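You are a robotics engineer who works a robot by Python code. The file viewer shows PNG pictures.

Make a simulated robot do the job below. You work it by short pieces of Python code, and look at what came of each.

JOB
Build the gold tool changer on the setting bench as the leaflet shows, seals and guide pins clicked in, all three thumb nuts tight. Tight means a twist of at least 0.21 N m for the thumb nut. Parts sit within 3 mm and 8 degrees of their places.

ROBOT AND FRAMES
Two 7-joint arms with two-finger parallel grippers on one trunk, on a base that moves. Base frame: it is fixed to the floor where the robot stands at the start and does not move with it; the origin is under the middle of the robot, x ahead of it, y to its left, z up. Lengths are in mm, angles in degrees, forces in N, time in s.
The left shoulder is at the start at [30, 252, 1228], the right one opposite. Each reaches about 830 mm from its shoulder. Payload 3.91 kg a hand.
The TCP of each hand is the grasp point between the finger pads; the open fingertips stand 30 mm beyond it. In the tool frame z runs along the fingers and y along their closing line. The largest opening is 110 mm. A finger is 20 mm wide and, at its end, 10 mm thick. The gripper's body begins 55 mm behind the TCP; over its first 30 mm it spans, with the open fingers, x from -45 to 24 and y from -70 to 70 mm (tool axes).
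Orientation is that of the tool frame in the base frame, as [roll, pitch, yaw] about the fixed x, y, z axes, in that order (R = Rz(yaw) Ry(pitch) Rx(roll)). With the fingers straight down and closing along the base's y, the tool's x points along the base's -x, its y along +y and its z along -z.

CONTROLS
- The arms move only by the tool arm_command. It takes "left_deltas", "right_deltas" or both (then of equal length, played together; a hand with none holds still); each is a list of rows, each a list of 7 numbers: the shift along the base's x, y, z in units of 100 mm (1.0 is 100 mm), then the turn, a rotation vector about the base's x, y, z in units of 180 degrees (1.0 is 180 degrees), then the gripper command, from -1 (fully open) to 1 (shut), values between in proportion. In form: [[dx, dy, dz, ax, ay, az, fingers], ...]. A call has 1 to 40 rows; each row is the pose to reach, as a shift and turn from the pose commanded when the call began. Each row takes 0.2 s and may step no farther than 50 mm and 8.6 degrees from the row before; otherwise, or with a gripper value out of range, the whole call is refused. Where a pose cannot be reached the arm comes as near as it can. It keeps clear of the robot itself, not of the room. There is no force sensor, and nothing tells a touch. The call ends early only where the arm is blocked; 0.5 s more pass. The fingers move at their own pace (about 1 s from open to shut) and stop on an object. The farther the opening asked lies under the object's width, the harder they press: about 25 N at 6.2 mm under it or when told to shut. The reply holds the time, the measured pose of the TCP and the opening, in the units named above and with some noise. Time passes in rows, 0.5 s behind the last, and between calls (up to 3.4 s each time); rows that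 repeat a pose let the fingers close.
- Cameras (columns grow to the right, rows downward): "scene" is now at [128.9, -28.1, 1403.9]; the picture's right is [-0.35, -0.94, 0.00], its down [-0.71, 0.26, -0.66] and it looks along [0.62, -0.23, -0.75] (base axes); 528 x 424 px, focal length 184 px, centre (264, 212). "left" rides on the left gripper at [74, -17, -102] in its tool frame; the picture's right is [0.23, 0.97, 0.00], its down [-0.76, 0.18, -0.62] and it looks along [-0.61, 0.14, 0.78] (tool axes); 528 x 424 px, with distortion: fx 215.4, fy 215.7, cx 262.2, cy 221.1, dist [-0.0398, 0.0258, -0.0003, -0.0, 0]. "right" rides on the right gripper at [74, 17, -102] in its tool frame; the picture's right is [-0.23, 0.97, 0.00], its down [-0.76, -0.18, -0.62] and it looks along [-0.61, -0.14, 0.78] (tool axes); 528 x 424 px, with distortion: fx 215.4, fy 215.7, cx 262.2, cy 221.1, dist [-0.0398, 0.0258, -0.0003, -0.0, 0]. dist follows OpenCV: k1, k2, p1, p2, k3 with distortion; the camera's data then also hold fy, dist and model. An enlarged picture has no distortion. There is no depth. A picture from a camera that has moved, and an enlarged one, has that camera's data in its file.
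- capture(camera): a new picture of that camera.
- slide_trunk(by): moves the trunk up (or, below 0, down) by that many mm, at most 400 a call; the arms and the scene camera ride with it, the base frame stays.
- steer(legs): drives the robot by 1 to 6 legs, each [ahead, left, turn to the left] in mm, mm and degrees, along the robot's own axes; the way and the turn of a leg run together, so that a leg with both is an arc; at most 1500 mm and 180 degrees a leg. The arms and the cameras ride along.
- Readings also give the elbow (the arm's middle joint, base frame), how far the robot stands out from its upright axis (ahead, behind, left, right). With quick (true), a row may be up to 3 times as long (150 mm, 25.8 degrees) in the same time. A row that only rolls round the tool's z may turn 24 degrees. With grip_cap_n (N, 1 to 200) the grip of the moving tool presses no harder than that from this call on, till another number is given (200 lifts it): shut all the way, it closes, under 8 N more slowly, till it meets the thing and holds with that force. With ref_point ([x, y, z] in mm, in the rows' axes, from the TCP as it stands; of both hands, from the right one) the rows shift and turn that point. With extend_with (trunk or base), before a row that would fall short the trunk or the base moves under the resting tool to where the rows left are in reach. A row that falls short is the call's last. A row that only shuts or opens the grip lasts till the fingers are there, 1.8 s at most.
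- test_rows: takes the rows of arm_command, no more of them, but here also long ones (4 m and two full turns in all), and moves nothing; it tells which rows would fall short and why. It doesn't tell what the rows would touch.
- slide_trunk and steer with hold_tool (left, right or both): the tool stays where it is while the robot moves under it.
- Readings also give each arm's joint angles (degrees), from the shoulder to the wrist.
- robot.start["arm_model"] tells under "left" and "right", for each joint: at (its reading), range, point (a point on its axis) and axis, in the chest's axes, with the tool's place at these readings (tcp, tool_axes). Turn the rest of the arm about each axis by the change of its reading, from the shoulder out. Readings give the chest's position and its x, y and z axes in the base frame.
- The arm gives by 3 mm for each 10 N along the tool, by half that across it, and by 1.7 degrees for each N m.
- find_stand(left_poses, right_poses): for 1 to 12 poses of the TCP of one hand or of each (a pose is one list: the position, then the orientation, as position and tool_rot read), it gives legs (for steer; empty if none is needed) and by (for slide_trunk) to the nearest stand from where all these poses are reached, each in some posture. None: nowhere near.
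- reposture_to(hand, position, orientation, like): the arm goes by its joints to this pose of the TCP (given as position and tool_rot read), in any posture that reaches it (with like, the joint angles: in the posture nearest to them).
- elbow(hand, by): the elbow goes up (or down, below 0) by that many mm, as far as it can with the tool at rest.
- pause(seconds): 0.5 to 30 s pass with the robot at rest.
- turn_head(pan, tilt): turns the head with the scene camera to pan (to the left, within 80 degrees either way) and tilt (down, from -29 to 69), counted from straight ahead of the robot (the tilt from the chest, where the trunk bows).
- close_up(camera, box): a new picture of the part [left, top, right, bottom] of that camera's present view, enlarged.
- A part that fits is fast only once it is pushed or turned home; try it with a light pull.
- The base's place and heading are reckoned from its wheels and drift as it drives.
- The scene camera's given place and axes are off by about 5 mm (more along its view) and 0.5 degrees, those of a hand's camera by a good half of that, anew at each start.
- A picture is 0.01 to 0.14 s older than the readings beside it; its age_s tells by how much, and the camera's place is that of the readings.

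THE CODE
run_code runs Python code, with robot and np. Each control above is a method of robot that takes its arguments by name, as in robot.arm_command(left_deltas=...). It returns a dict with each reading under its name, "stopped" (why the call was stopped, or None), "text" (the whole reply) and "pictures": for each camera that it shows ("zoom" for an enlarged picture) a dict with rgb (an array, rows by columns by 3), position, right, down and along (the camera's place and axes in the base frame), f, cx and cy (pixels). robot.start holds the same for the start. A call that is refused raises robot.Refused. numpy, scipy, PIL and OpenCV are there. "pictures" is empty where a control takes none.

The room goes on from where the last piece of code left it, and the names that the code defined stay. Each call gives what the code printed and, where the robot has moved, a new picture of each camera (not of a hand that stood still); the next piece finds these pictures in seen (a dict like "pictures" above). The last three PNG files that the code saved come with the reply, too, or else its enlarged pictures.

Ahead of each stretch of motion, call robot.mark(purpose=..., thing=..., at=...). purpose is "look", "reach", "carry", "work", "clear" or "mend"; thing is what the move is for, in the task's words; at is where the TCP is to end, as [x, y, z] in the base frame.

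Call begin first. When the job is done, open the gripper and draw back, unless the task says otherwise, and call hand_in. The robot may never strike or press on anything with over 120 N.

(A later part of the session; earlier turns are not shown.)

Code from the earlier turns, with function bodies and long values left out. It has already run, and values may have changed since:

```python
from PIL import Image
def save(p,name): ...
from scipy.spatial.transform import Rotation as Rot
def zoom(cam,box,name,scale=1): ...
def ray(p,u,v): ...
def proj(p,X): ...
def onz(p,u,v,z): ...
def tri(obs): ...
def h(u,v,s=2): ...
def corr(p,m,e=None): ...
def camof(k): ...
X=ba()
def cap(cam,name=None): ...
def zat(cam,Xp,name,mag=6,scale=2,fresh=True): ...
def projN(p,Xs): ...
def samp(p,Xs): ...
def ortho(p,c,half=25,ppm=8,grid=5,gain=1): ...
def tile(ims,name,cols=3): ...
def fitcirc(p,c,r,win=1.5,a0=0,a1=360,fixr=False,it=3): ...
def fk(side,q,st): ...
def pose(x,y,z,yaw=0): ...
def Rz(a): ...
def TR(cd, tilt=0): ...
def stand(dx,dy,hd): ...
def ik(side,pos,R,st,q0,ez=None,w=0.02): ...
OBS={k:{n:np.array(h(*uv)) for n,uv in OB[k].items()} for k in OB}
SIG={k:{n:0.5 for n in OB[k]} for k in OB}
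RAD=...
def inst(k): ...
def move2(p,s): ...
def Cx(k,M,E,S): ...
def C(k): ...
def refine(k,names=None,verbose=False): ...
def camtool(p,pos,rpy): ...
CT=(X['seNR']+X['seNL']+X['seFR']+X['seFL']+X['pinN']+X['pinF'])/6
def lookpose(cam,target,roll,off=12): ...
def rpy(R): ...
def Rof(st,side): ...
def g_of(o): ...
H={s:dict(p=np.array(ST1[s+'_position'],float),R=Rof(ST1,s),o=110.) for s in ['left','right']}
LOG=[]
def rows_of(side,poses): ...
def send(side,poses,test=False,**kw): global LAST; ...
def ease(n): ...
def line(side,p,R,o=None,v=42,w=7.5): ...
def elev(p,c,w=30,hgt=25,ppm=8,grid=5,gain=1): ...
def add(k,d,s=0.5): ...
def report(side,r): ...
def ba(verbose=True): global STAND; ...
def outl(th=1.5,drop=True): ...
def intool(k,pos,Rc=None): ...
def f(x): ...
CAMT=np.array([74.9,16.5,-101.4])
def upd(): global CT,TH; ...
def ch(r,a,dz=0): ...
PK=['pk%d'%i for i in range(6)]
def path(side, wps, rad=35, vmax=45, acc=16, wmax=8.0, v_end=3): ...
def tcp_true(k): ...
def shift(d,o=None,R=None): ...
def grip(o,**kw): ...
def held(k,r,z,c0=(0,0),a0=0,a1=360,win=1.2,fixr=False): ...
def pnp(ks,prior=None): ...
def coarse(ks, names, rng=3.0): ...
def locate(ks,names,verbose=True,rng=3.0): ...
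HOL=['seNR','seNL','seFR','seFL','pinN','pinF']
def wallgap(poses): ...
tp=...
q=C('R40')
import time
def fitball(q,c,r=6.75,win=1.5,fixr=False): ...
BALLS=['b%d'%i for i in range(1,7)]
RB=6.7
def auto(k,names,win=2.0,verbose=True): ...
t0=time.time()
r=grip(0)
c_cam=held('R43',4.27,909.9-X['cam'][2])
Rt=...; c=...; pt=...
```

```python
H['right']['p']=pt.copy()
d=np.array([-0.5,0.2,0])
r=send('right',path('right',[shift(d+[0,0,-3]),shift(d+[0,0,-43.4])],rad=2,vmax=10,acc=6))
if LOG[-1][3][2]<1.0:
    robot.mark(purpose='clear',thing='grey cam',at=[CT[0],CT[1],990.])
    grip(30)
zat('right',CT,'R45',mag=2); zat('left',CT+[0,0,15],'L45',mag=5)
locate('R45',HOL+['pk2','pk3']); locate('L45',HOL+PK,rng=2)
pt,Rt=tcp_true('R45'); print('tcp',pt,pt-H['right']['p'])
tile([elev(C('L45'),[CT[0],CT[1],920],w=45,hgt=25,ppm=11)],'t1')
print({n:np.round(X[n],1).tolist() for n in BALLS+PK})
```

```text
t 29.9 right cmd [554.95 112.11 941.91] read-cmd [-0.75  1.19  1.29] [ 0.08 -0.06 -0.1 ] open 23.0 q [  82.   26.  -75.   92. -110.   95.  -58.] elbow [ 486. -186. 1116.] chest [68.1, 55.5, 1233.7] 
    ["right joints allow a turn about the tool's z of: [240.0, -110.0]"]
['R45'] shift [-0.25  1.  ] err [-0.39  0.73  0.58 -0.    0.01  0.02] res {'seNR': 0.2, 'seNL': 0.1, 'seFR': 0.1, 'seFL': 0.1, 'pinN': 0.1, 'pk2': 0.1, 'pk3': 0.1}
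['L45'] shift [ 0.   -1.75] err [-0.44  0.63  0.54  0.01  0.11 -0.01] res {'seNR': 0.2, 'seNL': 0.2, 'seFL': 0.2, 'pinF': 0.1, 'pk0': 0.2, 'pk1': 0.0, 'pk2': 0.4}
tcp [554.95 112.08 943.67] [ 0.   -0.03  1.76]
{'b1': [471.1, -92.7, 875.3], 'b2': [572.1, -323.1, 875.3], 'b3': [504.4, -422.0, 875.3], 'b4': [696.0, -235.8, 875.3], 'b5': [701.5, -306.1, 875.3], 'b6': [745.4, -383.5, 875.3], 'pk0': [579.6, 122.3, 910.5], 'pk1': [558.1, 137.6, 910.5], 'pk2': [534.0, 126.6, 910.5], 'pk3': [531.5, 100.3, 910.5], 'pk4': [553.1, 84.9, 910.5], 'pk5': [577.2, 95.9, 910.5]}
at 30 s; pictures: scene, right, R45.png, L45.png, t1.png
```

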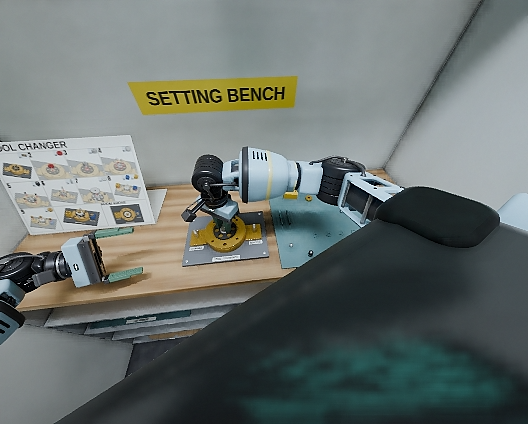

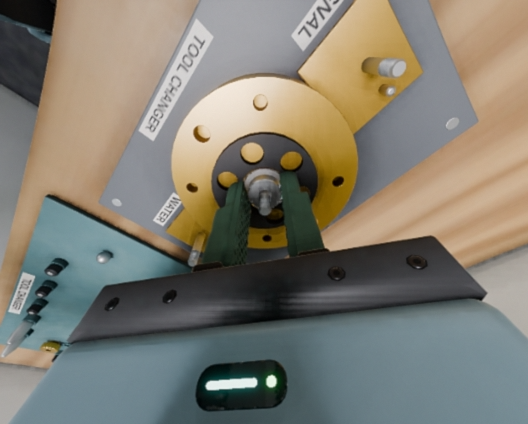

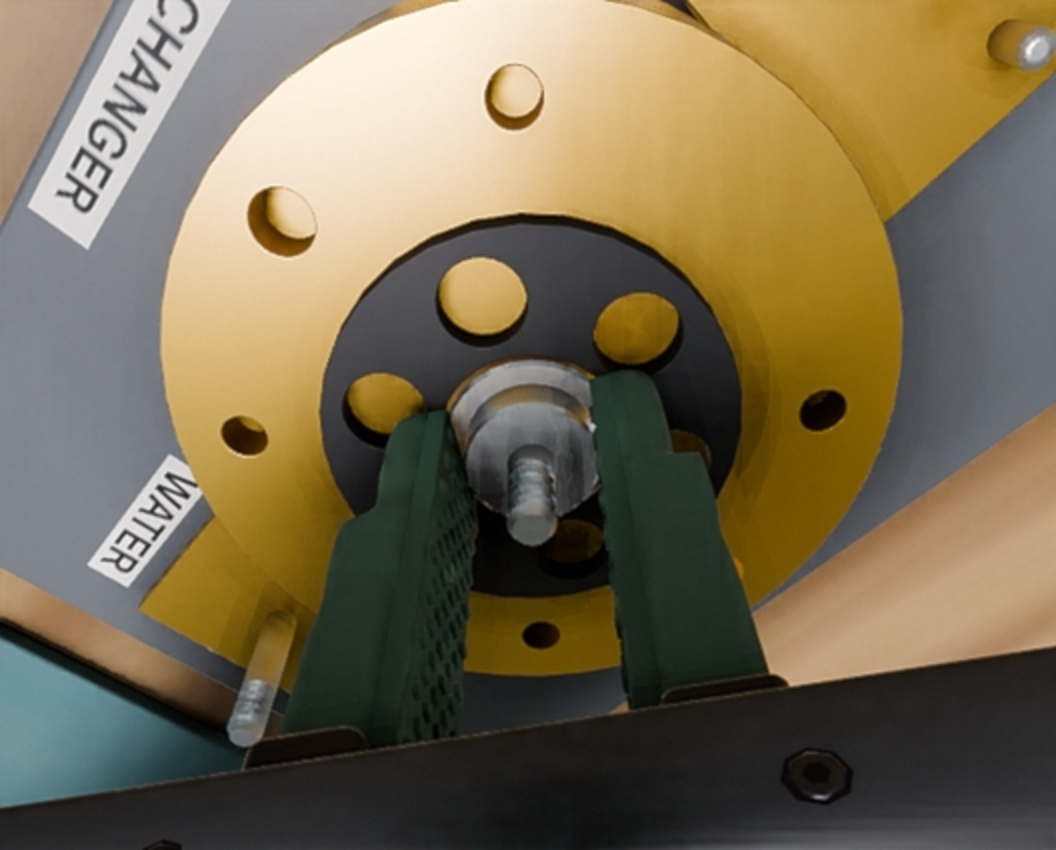

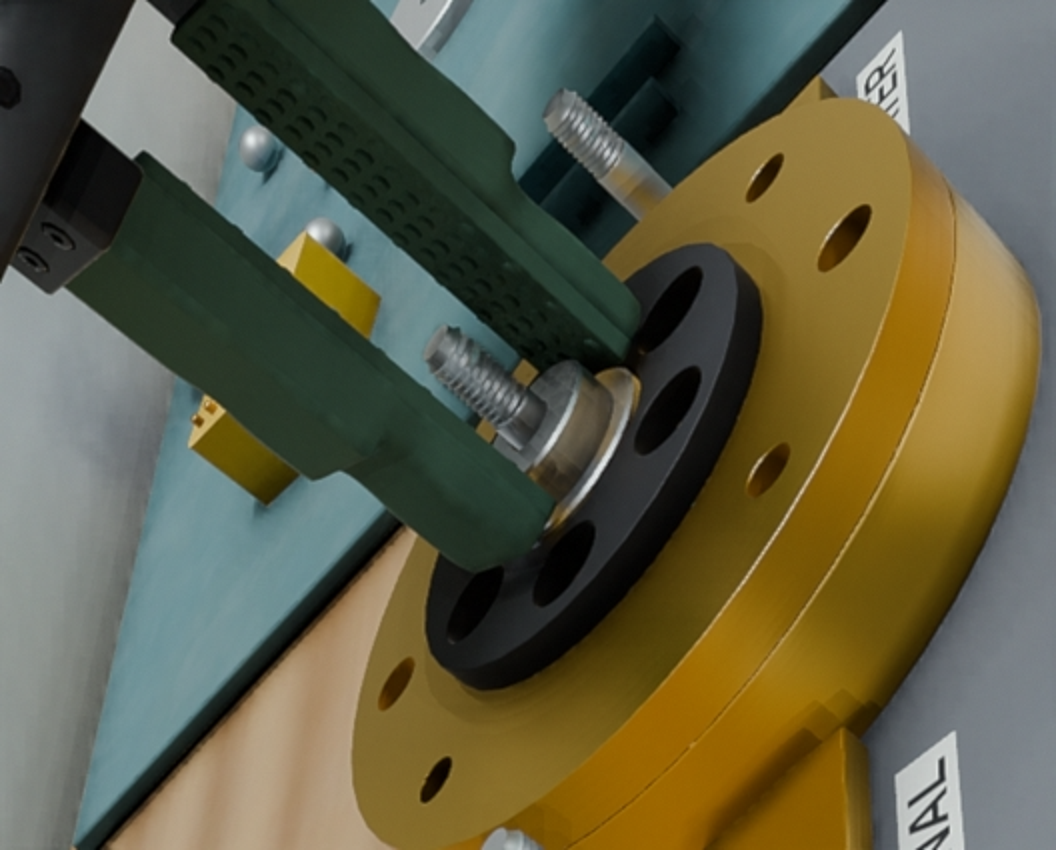

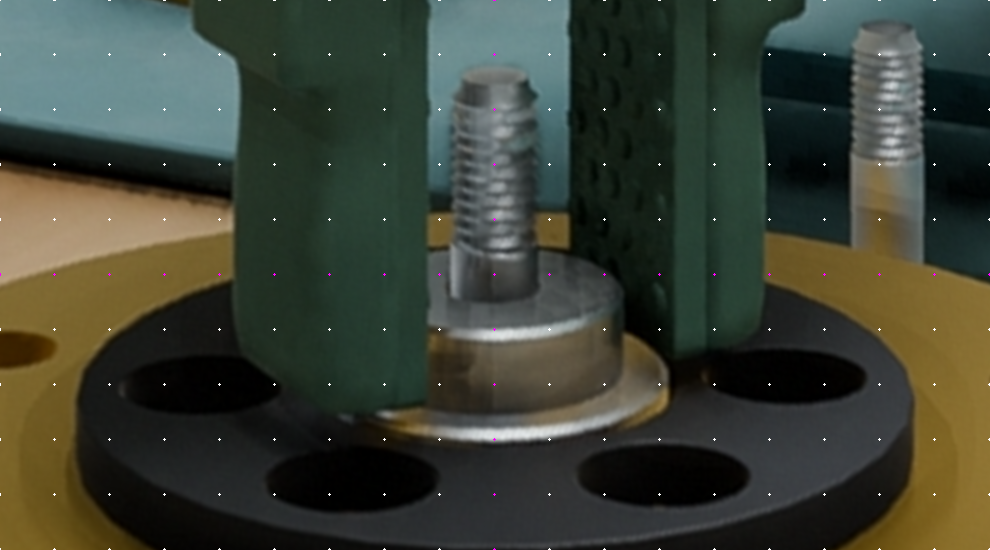

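```python
MAT=868.6; RINGZ=910.5
robot.mark(purpose='clear',thing='grey cam',at=[CT[0],CT[1],990.])
grip(30)
zat('left',CT+[0,0,15],'L46',mag=5); locate('L46',HOL+PK,rng=2)
print('cam top',[ (z,)+fitcirc(C('L46'),[CT[0],CT[1],z],11.6,win=.8,a0=80,a1=180)[:1] for z in (918.4,)])
def reach_ball(b,cd,xoff,o_exit=None,zt=985):
    R=TR(cd); p=X[b]-R@np.array([xoff,0,27.]); p0=H['right']['p']
    tp=path('right',[((p0[0],p0[1],zt),None,o_exit),((p[0],p[1],955),R,26),(p,None,26)],rad=[14,30])
    t=send('right',tp,test=True); print(len(tp),'rows, wall gap',wallgap(tp),t); assert t.startswith('every')
    robot.mark(purpose='reach',thing='ball',at=p.tolist()); send('right',tp)
def ball_in_tool(k,guess):
    q=intool(k,CAMT); c,r,e=fitball(q,np.array(guess,float),RB,win=2.0,fixr=True); c,r,e=fitball(q,c,RB,win=0.8)
    o,d=ray(q,*proj(q,c)); return o+d*(guess[2]-o[2])/d[2],r,e
reach_ball('b1',200,-4.5)
zat('right',X['b1'],'R50',mag=4); print(ball_in_tool('R50',[-4.5,0,27]))
zat('left',X['b1'],'L50',mag=6); tile([elev(C('L46'),[CT[0],CT[1],920],w=45,hgt=25,ppm=11)],'t1')
```

```text
t 30.7 right cmd [554.95 112.11 941.91] read-cmd [-0.55 -0.01 -1.21] [ 0.08 -0.06 -0.1 ] open 27.9 q [  82.   26.  -75.   92. -110.   95.  -58.] elbow [ 487. -186. 1114.] chest [68.5, 55.7, 1233.5] 
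    ["right joints allow a turn about the tool's z of: [240.0, -110.0]"]
['L46'] shift [ 0.  -1.5] err [-0.19  0.54  0.52 -0.01  0.07 -0.01] res {'seNR': 0.2, 'seNL': 0.3, 'seFL': 0.2, 'pinN': 0.1, 'pinF': 0.1, 'pk0': 0.1, 'pk1': 0.1, 'pk3': 0.5}
cam top [(918.4, array([554.61, 112.26, 918.4 ]))]
15 rows, wall gap 233.8 every row is in reach
t 34.2 right cmd [466.91 -94.28 902.33] read-cmd [-0.61  0.78 -1.23] [ 0.07 -0.19  0.2 ] open 26.3 q [  72.   64.  -79.  128. -114.   84. -116.] elbow [ 410. -394. 1137.] chest [68.6, 55.6, 1233.6] 
    ["right joints allow a turn about the tool's z of: [300.0, -60.0]"]
(array([-4.83, -0.27, 27.  ]), 6.98, 0.01)
at 34 s; pictures: scene, right, R50.png, L50.png, t1.png
```

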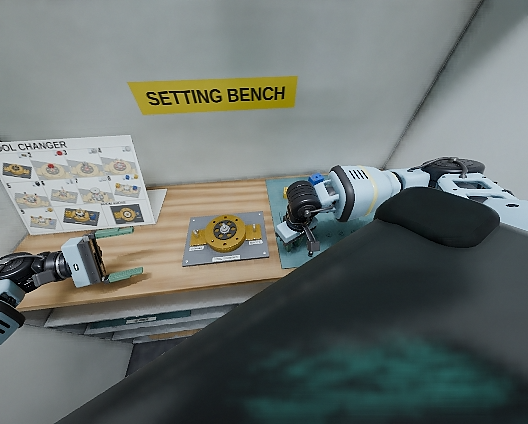

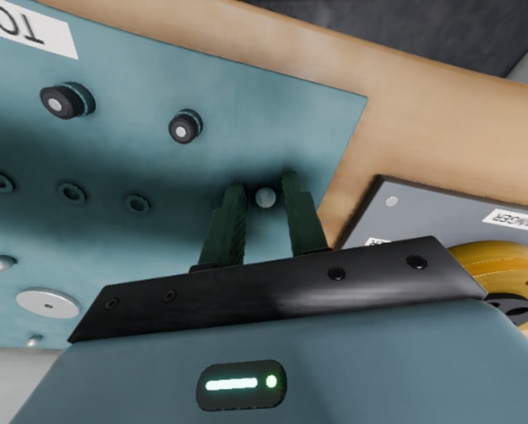

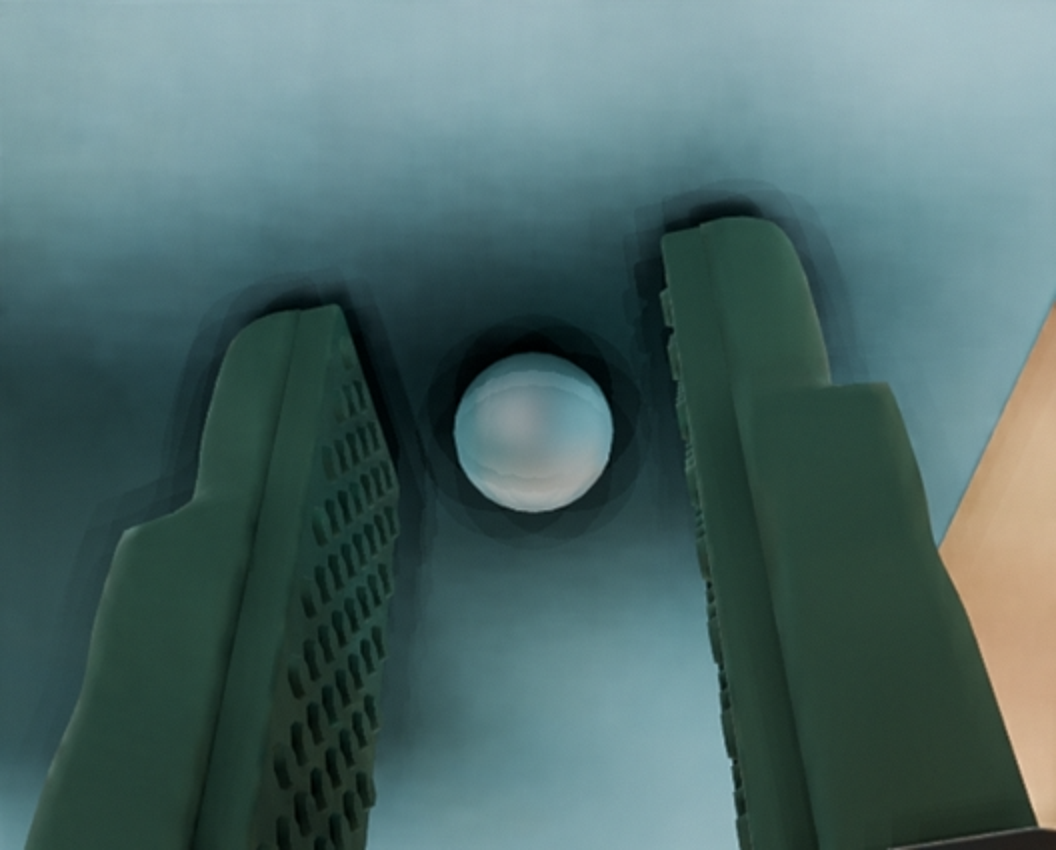

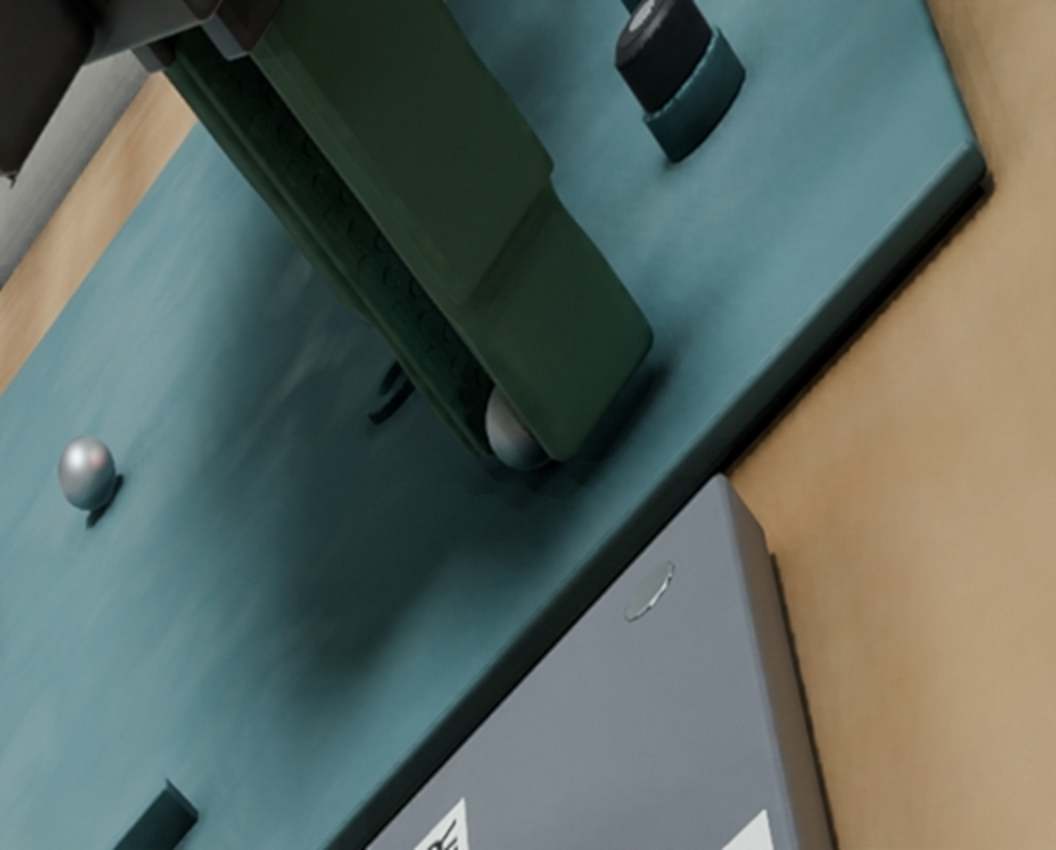

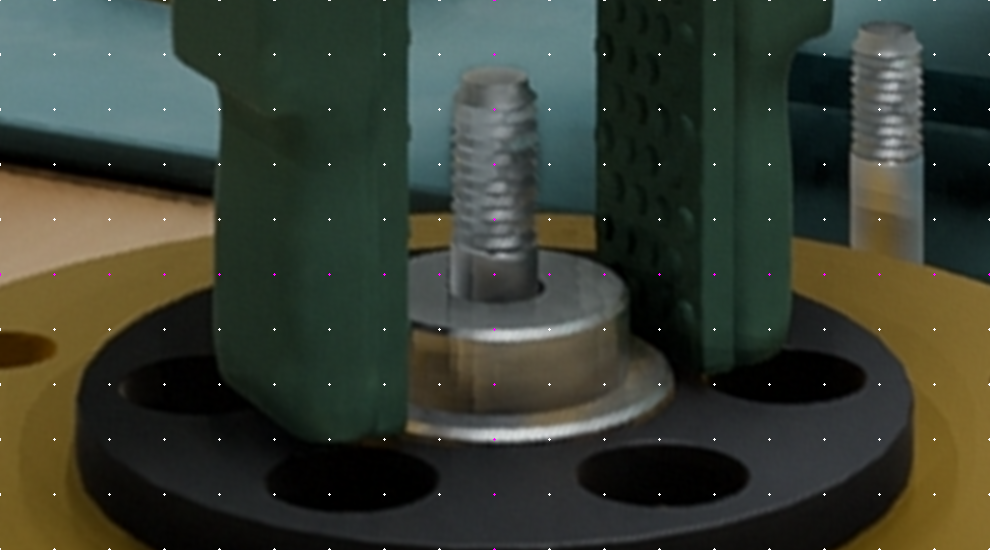

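```python
RB=7.0
def carry_ball(pk,cd,xoff,name,zend=RINGZ+31.0):
    r=grip(0); assert 9<r['right_opening']<15
    zat('right',H['right']['p']+[0,0,-27],name+'a',mag=4); c,rr,e=ball_in_tool(name+'a',[xoff,0,27]); print('ball in tool',c,rr,e)
    assert abs(c[0]-xoff)<2 and abs(c[1])<1
    R=TR(cd); p=X[pk]-R@c; p[2]=zend; p0=H['right']['p']
    tp=path('right',[((p0[0],p0[1],965),None,None),((p[0],p[1],987),R,None),(p,None,None)],rad=[30,18],v_end=1.5)
    t=send('right',tp,test=True); print(len(tp),'rows, wall gap',wallgap(tp),t); assert t.startswith('every')
    robot.mark(purpose='carry',thing='ball',at=p.tolist()); send('right',tp)
    zat('right',CT,name,mag=2); locate(name,HOL)
    pt,Rt=tcp_true(name); c2,rr,e=ball_in_tool(name,c); print('tcp err',pt-H['right']['p'],'ball',c2,rr,e,'ball-pocket',pt+Rt@c2-X[pk])
    return pt+Rt@c2-X[pk]
off=carry_ball('pk3',180+30+TH,-4.8,'R51')
zat('left',CT+[0,0,60],'L51',mag=2.2); locate('L51',HOL+PK,rng=2)
tile([elev(C('L51'),[H['right']['p'][0],H['right']['p'][1],1000],w=130,hgt=110,ppm=4,grid=10)],'t1')
```

```text
t 34.7 right cmd [466.91 -94.28 902.33] read-cmd [-0.81  0.88 -1.33] [ 0.07 -0.19  0.2 ] open 12.2 q [  72.   64.  -79.  128. -114.   84. -116.] elbow [ 410. -394. 1137.] chest [68.6, 55.6, 1233.6] 
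    ["right joints allow a turn about the tool's z of: [300.0, -60.0]"]
ball in tool [-5.15 -0.09 27.  ] 6.99 0.04
12 rows, wall gap 262.8 every row is in reach
t 37.4 right cmd [526.82  98.19 941.5 ] read-cmd [ 1.08  1.41 -0.3 ] [-0.04  0.09  0.22] open 12.2 q [  84.   29.  -79.  100. -108.   93. -117.] elbow [ 487. -208. 1124.] chest [68.6, 55.7, 1233.7] 
    ["right joints allow a turn about the tool's z of: [300.0, -50.0]"]
['R51'] shift [-0.5  0.5] err [-0.59  0.21  0.32  0.03  0.    0.  ] res {'seNR': 0.2, 'seNL': 0.1, 'seFR': 0.2, 'pinN': 0.2}
tcp err [0.41 0.6  0.15] ball [-5.09 -0.17 27.  ] 7.0 0.09 ball-pocket [0.29 0.47 4.12]
['L51'] shift [-0.25 -0.25] err [ 0.29  0.52  0.23 -0.03  0.02  0.01] res {'pk1': 0.0}
at 37 s; pictures: scene, right, R51.png, L51.png, t1.png
```

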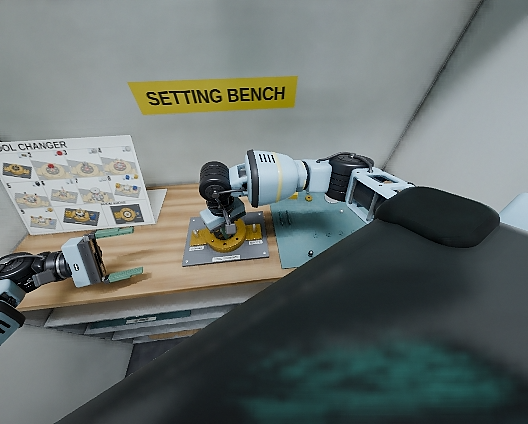

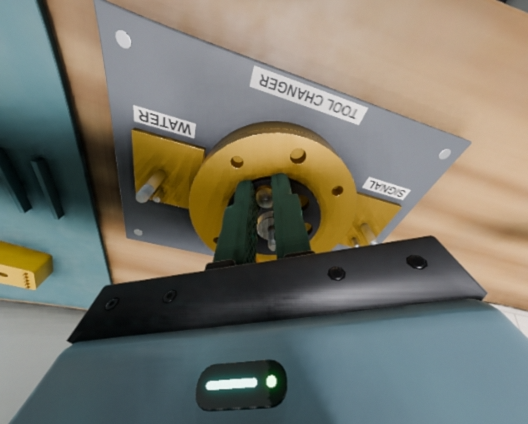

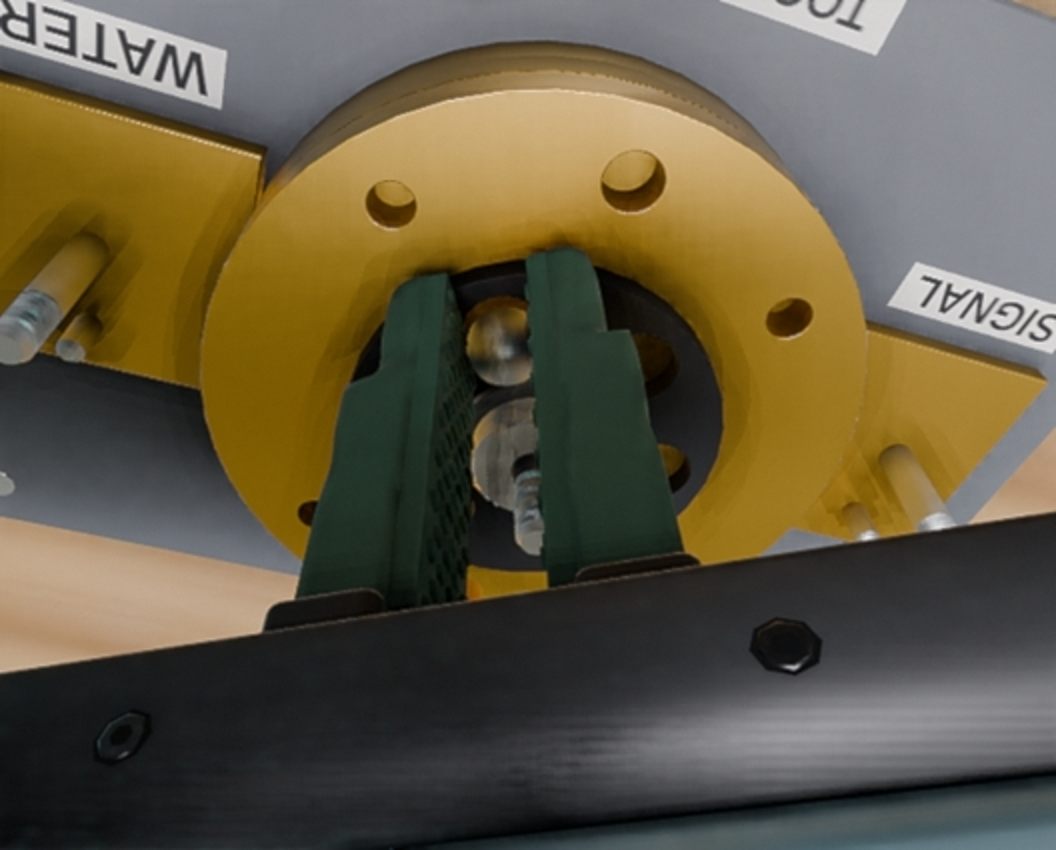

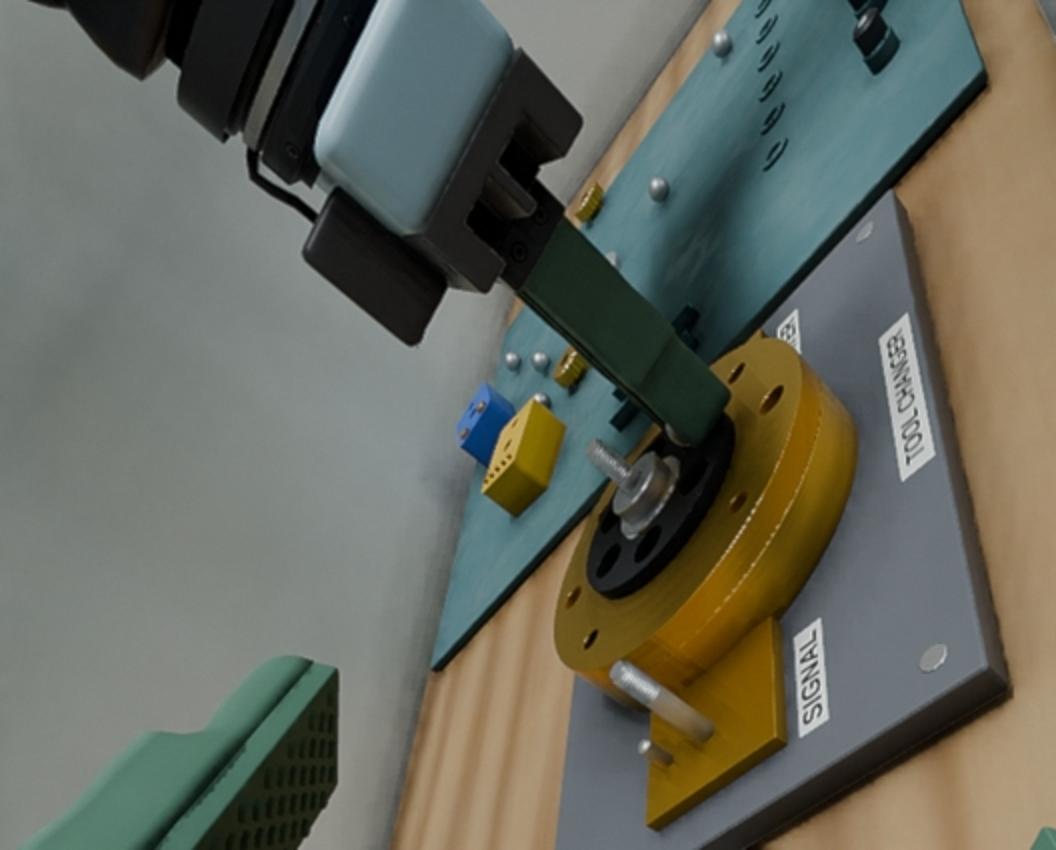

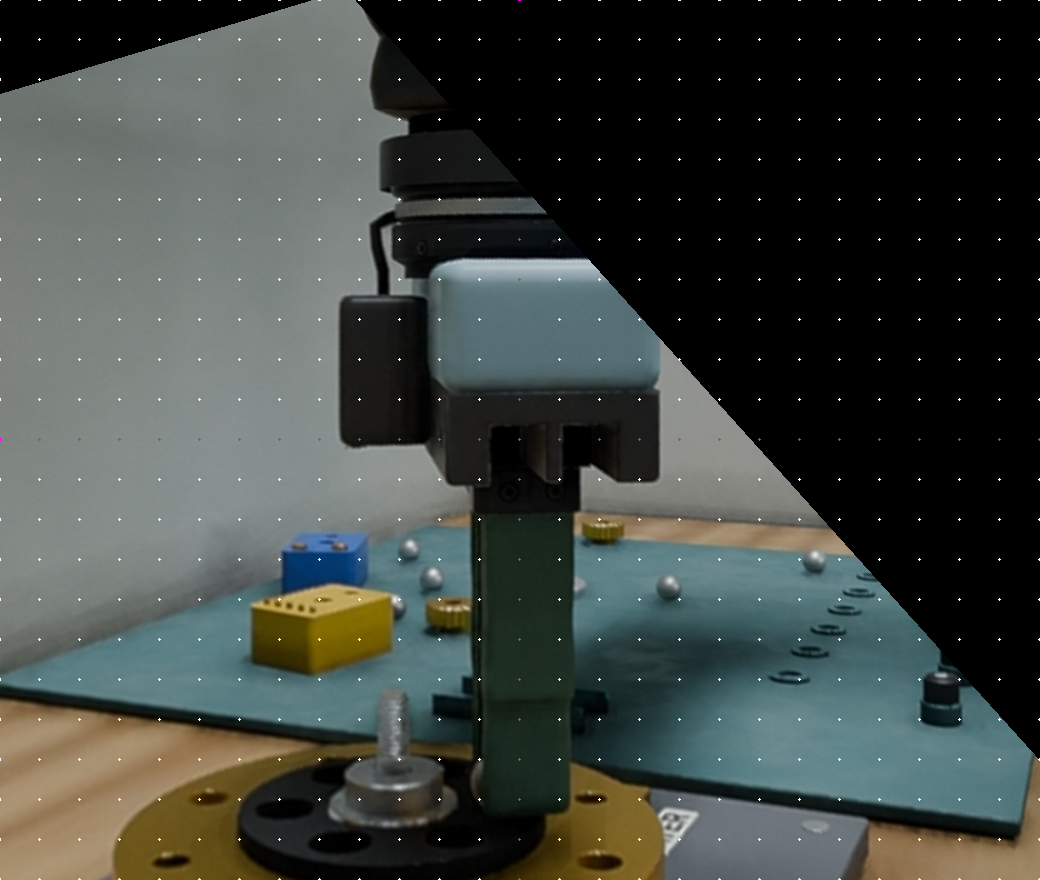

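```python
BODY=np.array([[x,y,z] for x in (-25,25) for y in (-62,62) for z in (-55,-105)]+[[-46,y,z] for y in (-30,30) for z in (-55,-95)]+[[45*np.cos(a),45*np.sin(a),z] for a in np.arange(0,6.28,.5) for z in (-110,-190)]+[[x,y,z] for x in (60,108) for y in (-8,48) for z in (-88,-135)])
def release_ball(pk,name):
    robot.mark(purpose='clear',thing='ball',at=(H['right']['p']+[0,0,40]).tolist()); grip(18)
    zat('right',CT,name,mag=2); locate(name,HOL,verbose=False)
    c,rr,e=fitball(C(name),X[pk]+[0,0,0.9],RB,win=1.0); print('seated ball off',c-X[pk]-[0,0,.9],rr,e)
    return np.linalg.norm(c-X[pk]-[0,0,.9])
e=release_ball('pk3','R52')
if e<0.9:
    reach_ball('b2',180,4.5)
    zat('right',X['b2'],'R53',mag=4); print(ball_in_tool('R53',[4.5,0,27]))
    zat('left',CT+[0,0,10],'L53',mag=5); locate('L53',HOL+PK,rng=2); tile([elev(C('L53'),[CT[0],CT[1],915],w=45,hgt=25,ppm=11)],'t1'); tile([Image.open('R52.png'),Image.open('R53.png')],'t2')
```

```text
t 38.2 right cmd [526.82  98.19 941.5 ] read-cmd [ 0.88  1.31 -0.2 ] [-0.04  0.09  0.22] open 18.3 q [  84.   29.  -79.  100. -108.   93. -117.] elbow [ 487. -208. 1124.] chest [68.5, 55.6, 1233.7] 
    ["right joints allow a turn about the tool's z of: [300.0, -50.0]"]
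seated ball off [0.02 0.43 0.07] 7.08 0.04
16 rows, wall gap 195.1 every row is in reach
t 41.8 right cmd [ 576.55 -323.11  902.32] read-cmd [ 0.55  0.01 -0.42] [-0.2  0.3 -0.1] open 26.3 q [  67.   85.  -73.  101.  -97.   70. -143.] elbow [ 331. -469. 1199.] chest [68.6, 55.6, 1233.7] 
    ["right joints allow a turn about the tool's z of: [310.0, -20.0]"]
(array([ 4.59, -0.2 , 27.  ]), 6.98, 0.01)
['L53'] shift [ 0.25 -1.  ] err [ 0.12  0.42  0.54 -0.03  0.03 -0.02] res {'seFL': 0.4, 'pinN': 0.2, 'pk0': 0.1, 'pk1': 0.1, 'pk2': 0.4}
at 42 s; pictures: scene, right, R53.png, L53.png, t1.png
```

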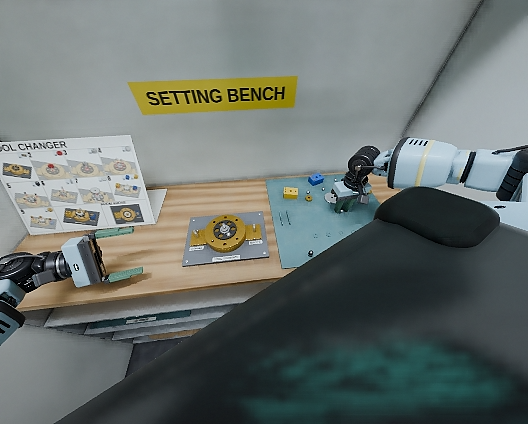

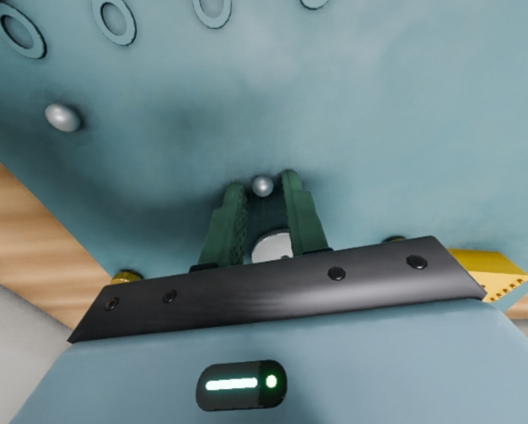

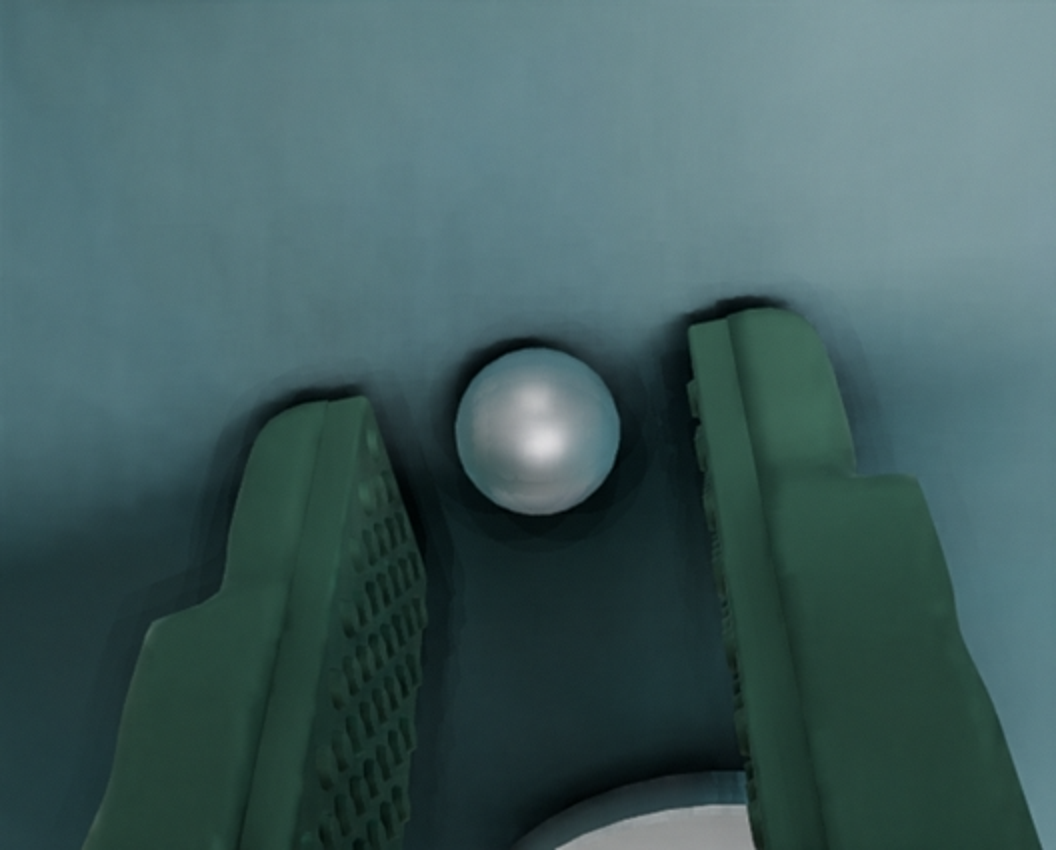

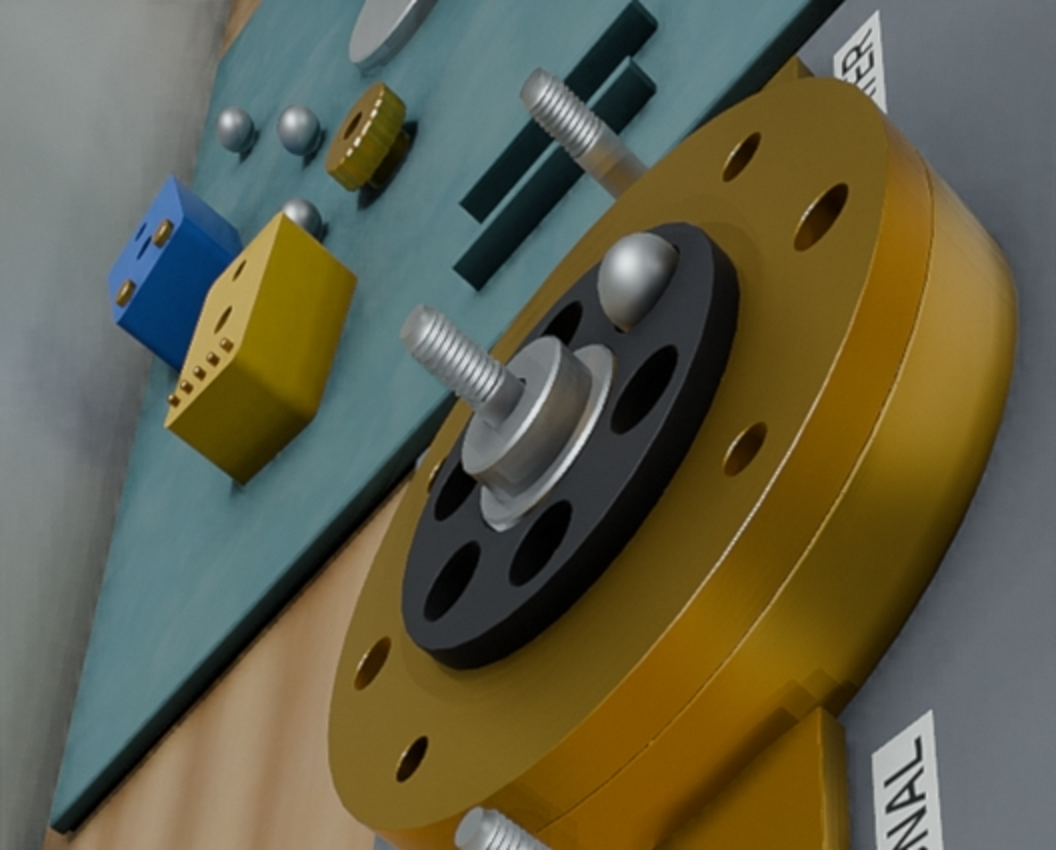

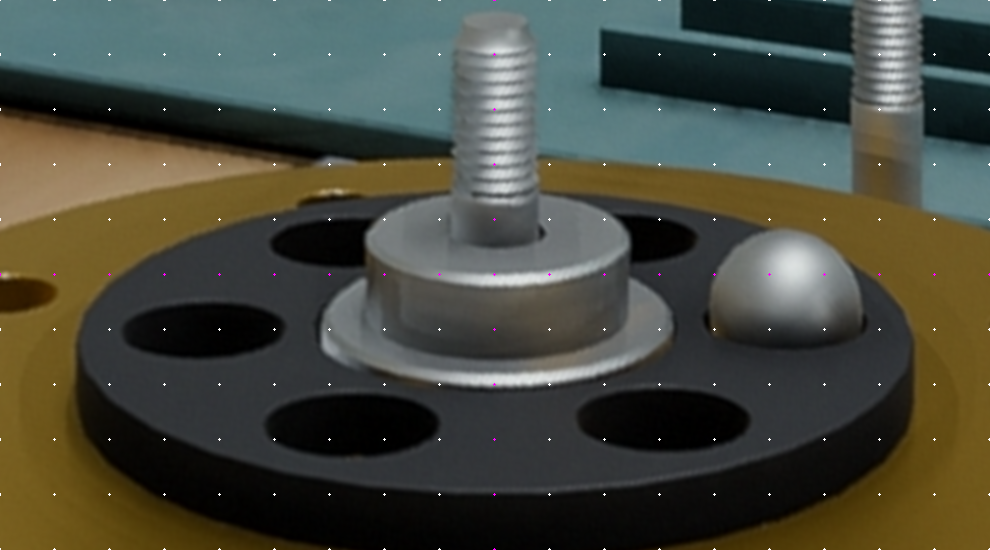

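```python
def ball_cycle(pk,cd,xoff,name,nxt=None):
    off=carry_ball(pk,cd,xoff,name)
    if np.hypot(*off[:2])>1.3 or off[2]>5.5: print('HOLD'); return False
    e=release_ball(pk,name+'r')
    if e>1.0: print('CHECK'); return False
    if nxt:
        reach_ball(*nxt); zat('right',X[nxt[0]],name+'n',mag=4); print(ball_in_tool(name+'n',[nxt[2],0,27]))
    return True
def show(name,c=None,ims=()):
    c=CT+[0,0,10] if c is None else c
    zat('left',c,name,mag=5); locate(name,HOL+PK,rng=2,verbose=False)
    for i,k in enumerate(ims): Image.open(k+'.png').resize((700,563)).save('u%d.png'%i)
    tile([elev(C(name),c,w=55,hgt=28,ppm=9)],'t1')
ball_cycle('pk0',180+30+TH,4.5,'R54',('b4',155,4.5)); show('L54',ims=['R54r','R54n'])
```

```text
t 42.4 right cmd [ 576.55 -323.11  902.32] read-cmd [ 0.55 -0.09 -0.42] [-0.2  0.2 -0.1] open 12.2 q [  67.   85.  -73.  101.  -97.   70. -143.] elbow [ 331. -469. 1199.] chest [68.5, 55.6, 1233.7] 
    ["right joints allow a turn about the tool's z of: [310.0, -20.0]"]
ball in tool [ 4.54 -0.07 27.  ] 6.99 0.02
17 rows, wall gap 195.1 every row is in reach
t 46.2 right cmd [583.72 124.24 941.5 ] read-cmd [ 0.28  0.46 -0.3 ] [ 0.36 -0.06 -0.08] open 12.2 q [  86.   23.  -78.   84. -108.   92. -127.] elbow [ 490. -170. 1129.] chest [69.5, 55.5, 1232.4] 
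    ["right joints allow a turn about the tool's z of: [310.0, -40.0]"]
['R54'] shift [0.25 0.5 ] err [-0.43 -0.39  0.29  0.01 -0.03  0.04] res {'seNR': 0.0, 'seNL': 0.0, 'seFR': 0.1}
tcp err [ 0.49 -0.57  0.2 ] ball [ 4.58 -0.14 27.  ] 6.98 0.04 ball-pocket [ 0.42 -0.49  4.2 ]
t 46.8 right cmd [583.72 124.24 941.5 ] read-cmd [ 0.18  0.86 -0.5 ] [-0.27  0.1  -0.08] open 18.5 q [  86.   23.  -78.   83. -108.   92. -127.] elbow [ 489. -168. 1130.] chest [69.6, 55.5, 1232.4] 
    ["right joints allow a turn about the tool's z of: [310.0, -40.0]"]
seated ball off [ 0.37 -0.38  0.16] 7.04 0.03
16 rows, wall gap 75.4 every row is in reach
t 50.4 right cmd [ 700.03 -237.75  902.32] read-cmd [-0.73  0.95 -0.02] [ 0.  -0.   0.1] open 26.1 q [  76.   60.  -70.   74. -102.   82. -123.] elbow [ 428. -372. 1142.] chest [69.6, 55.5, 1232.4] 
    ["right joints allow a turn about the tool's z of: [300.0, -50.0]"]
(array([ 4.25,  0.46, 27.  ]), 6.95, 0.01)
at 50 s; pictures: scene, right, u0.png, u1.png, t1.png
```

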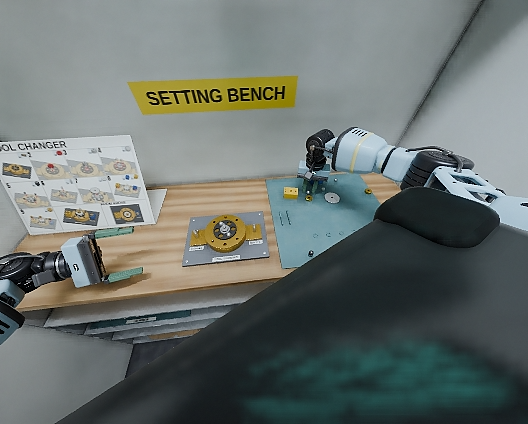

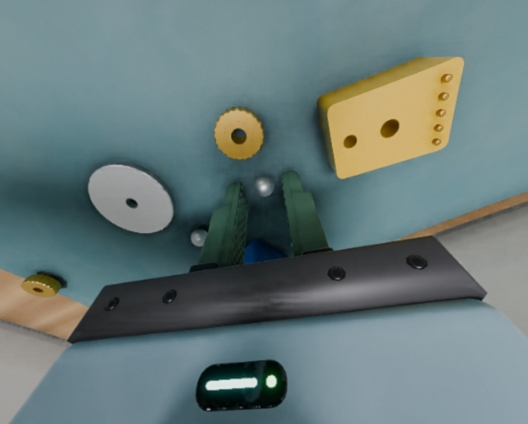

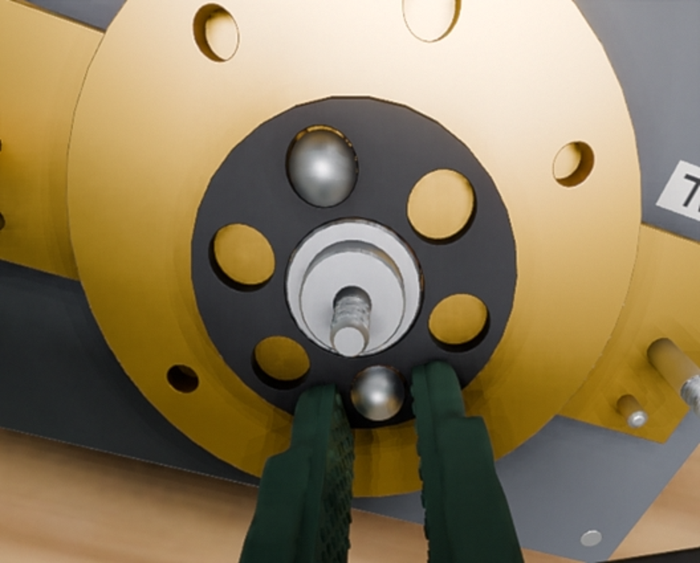

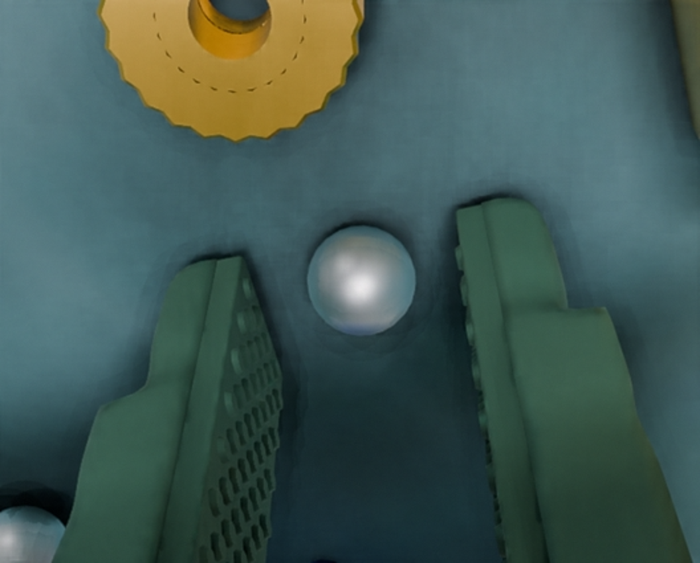

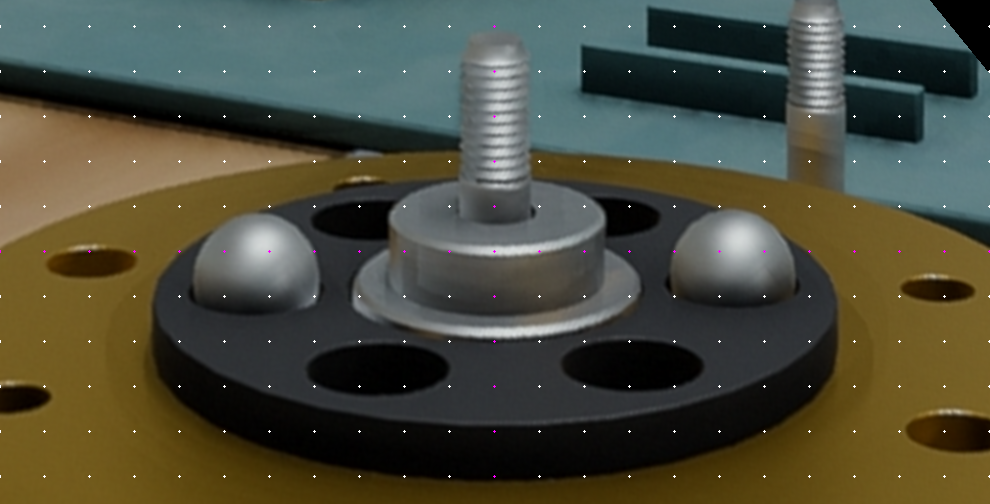

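```python
zoom('right',[300,40,480,190],'R55y',2); zoom('right',[70,95,280,255],'R55c',2)
print('yellow',[fitcirc(C('R55y'),X[n],RAD[n],win=2.0) for n in ['yB','yS']],X['yB'],X['yS'])
ball_cycle('pk5',150+TH,4.5,'R56',('b5',165,4.5)); show('L56',ims=['R56r','R56n'])
```

```text
yellow [(array([ 700.86, -159.47,  894.37]), 4.43, 0.02), (array([ 694.89, -177.55,  894.39]), 3.44, 0.01)] [ 700.37 -160.93  894.37] [ 694.42 -179.01  894.39]
t 50.9 right cmd [ 700.03 -237.75  902.32] read-cmd [-0.83  0.95 -0.12] [ 0.  -0.   0.1] open 12.2 q [  76.   60.  -70.   74. -102.   81. -123.] elbow [ 428. -372. 1142.] chest [69.6, 55.5, 1232.4] 
    ["right joints allow a turn about the tool's z of: [300.0, -50.0]"]
ball in tool [ 4.04 -0.08 27.  ] 6.95 0.02
15 rows, wall gap 75.4 every row is in reach
t 54.5 right cmd [580.5   93.66 941.5 ] read-cmd [-0.    0.64 -1.9 ] [-0.08  0.06 -0.18] open 12.2 q [  83.   28.  -75.   89. -109.   94.  -67.] elbow [ 487. -198. 1122.] chest [68.1, 53.9, 1232.7] 
    ["right joints allow a turn about the tool's z of: [250.0, -100.0]"]
['R56'] shift [0. 1.] err [-0.7   0.33  0.81  0.    0.03 -0.08] res {'seNR': 0.3, 'seFL': 0.2, 'pinN': 0.2, 'pinF': 0.3}
tcp err [-0.52  0.04 -0.08] ball [ 4.1  -0.15 27.  ] 6.99 0.06 ball-pocket [-0.75  0.05  3.94]
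t 55.0 right cmd [580.5   93.66 941.5 ] read-cmd [-0.    0.64 -2.  ] [-0.08  0.06 -0.18] open 18.2 q [  83.   28.  -75.   89. -109.   94.  -67.] elbow [ 487. -198. 1122.] chest [68.1, 53.9, 1232.7] 
    ["right joints allow a turn about the tool's z of: [250.0, -100.0]"]
seated ball off [ 0.02 -0.55  0.24] 6.98 0.04
16 rows, wall gap 66.1 every row is in reach
t 58.6 right cmd [ 705.83 -307.24  902.33] read-cmd [-0.33  0.24 -0.43] [ 0.03  0.1  -0.1 ] open 26.0 q [  75.   63.  -69.   67. -100.   80. -143.] elbow [ 413. -390. 1152.] chest [68.1, 53.9, 1232.7] 
    ["right joints allow a turn about the tool's z of: [310.0, -30.0]"]
(array([ 4.97,  0.36, 27.  ]), 6.95, 0.02)
at 59 s; pictures: scene, right, u0.png, u1.png, t1.png
```

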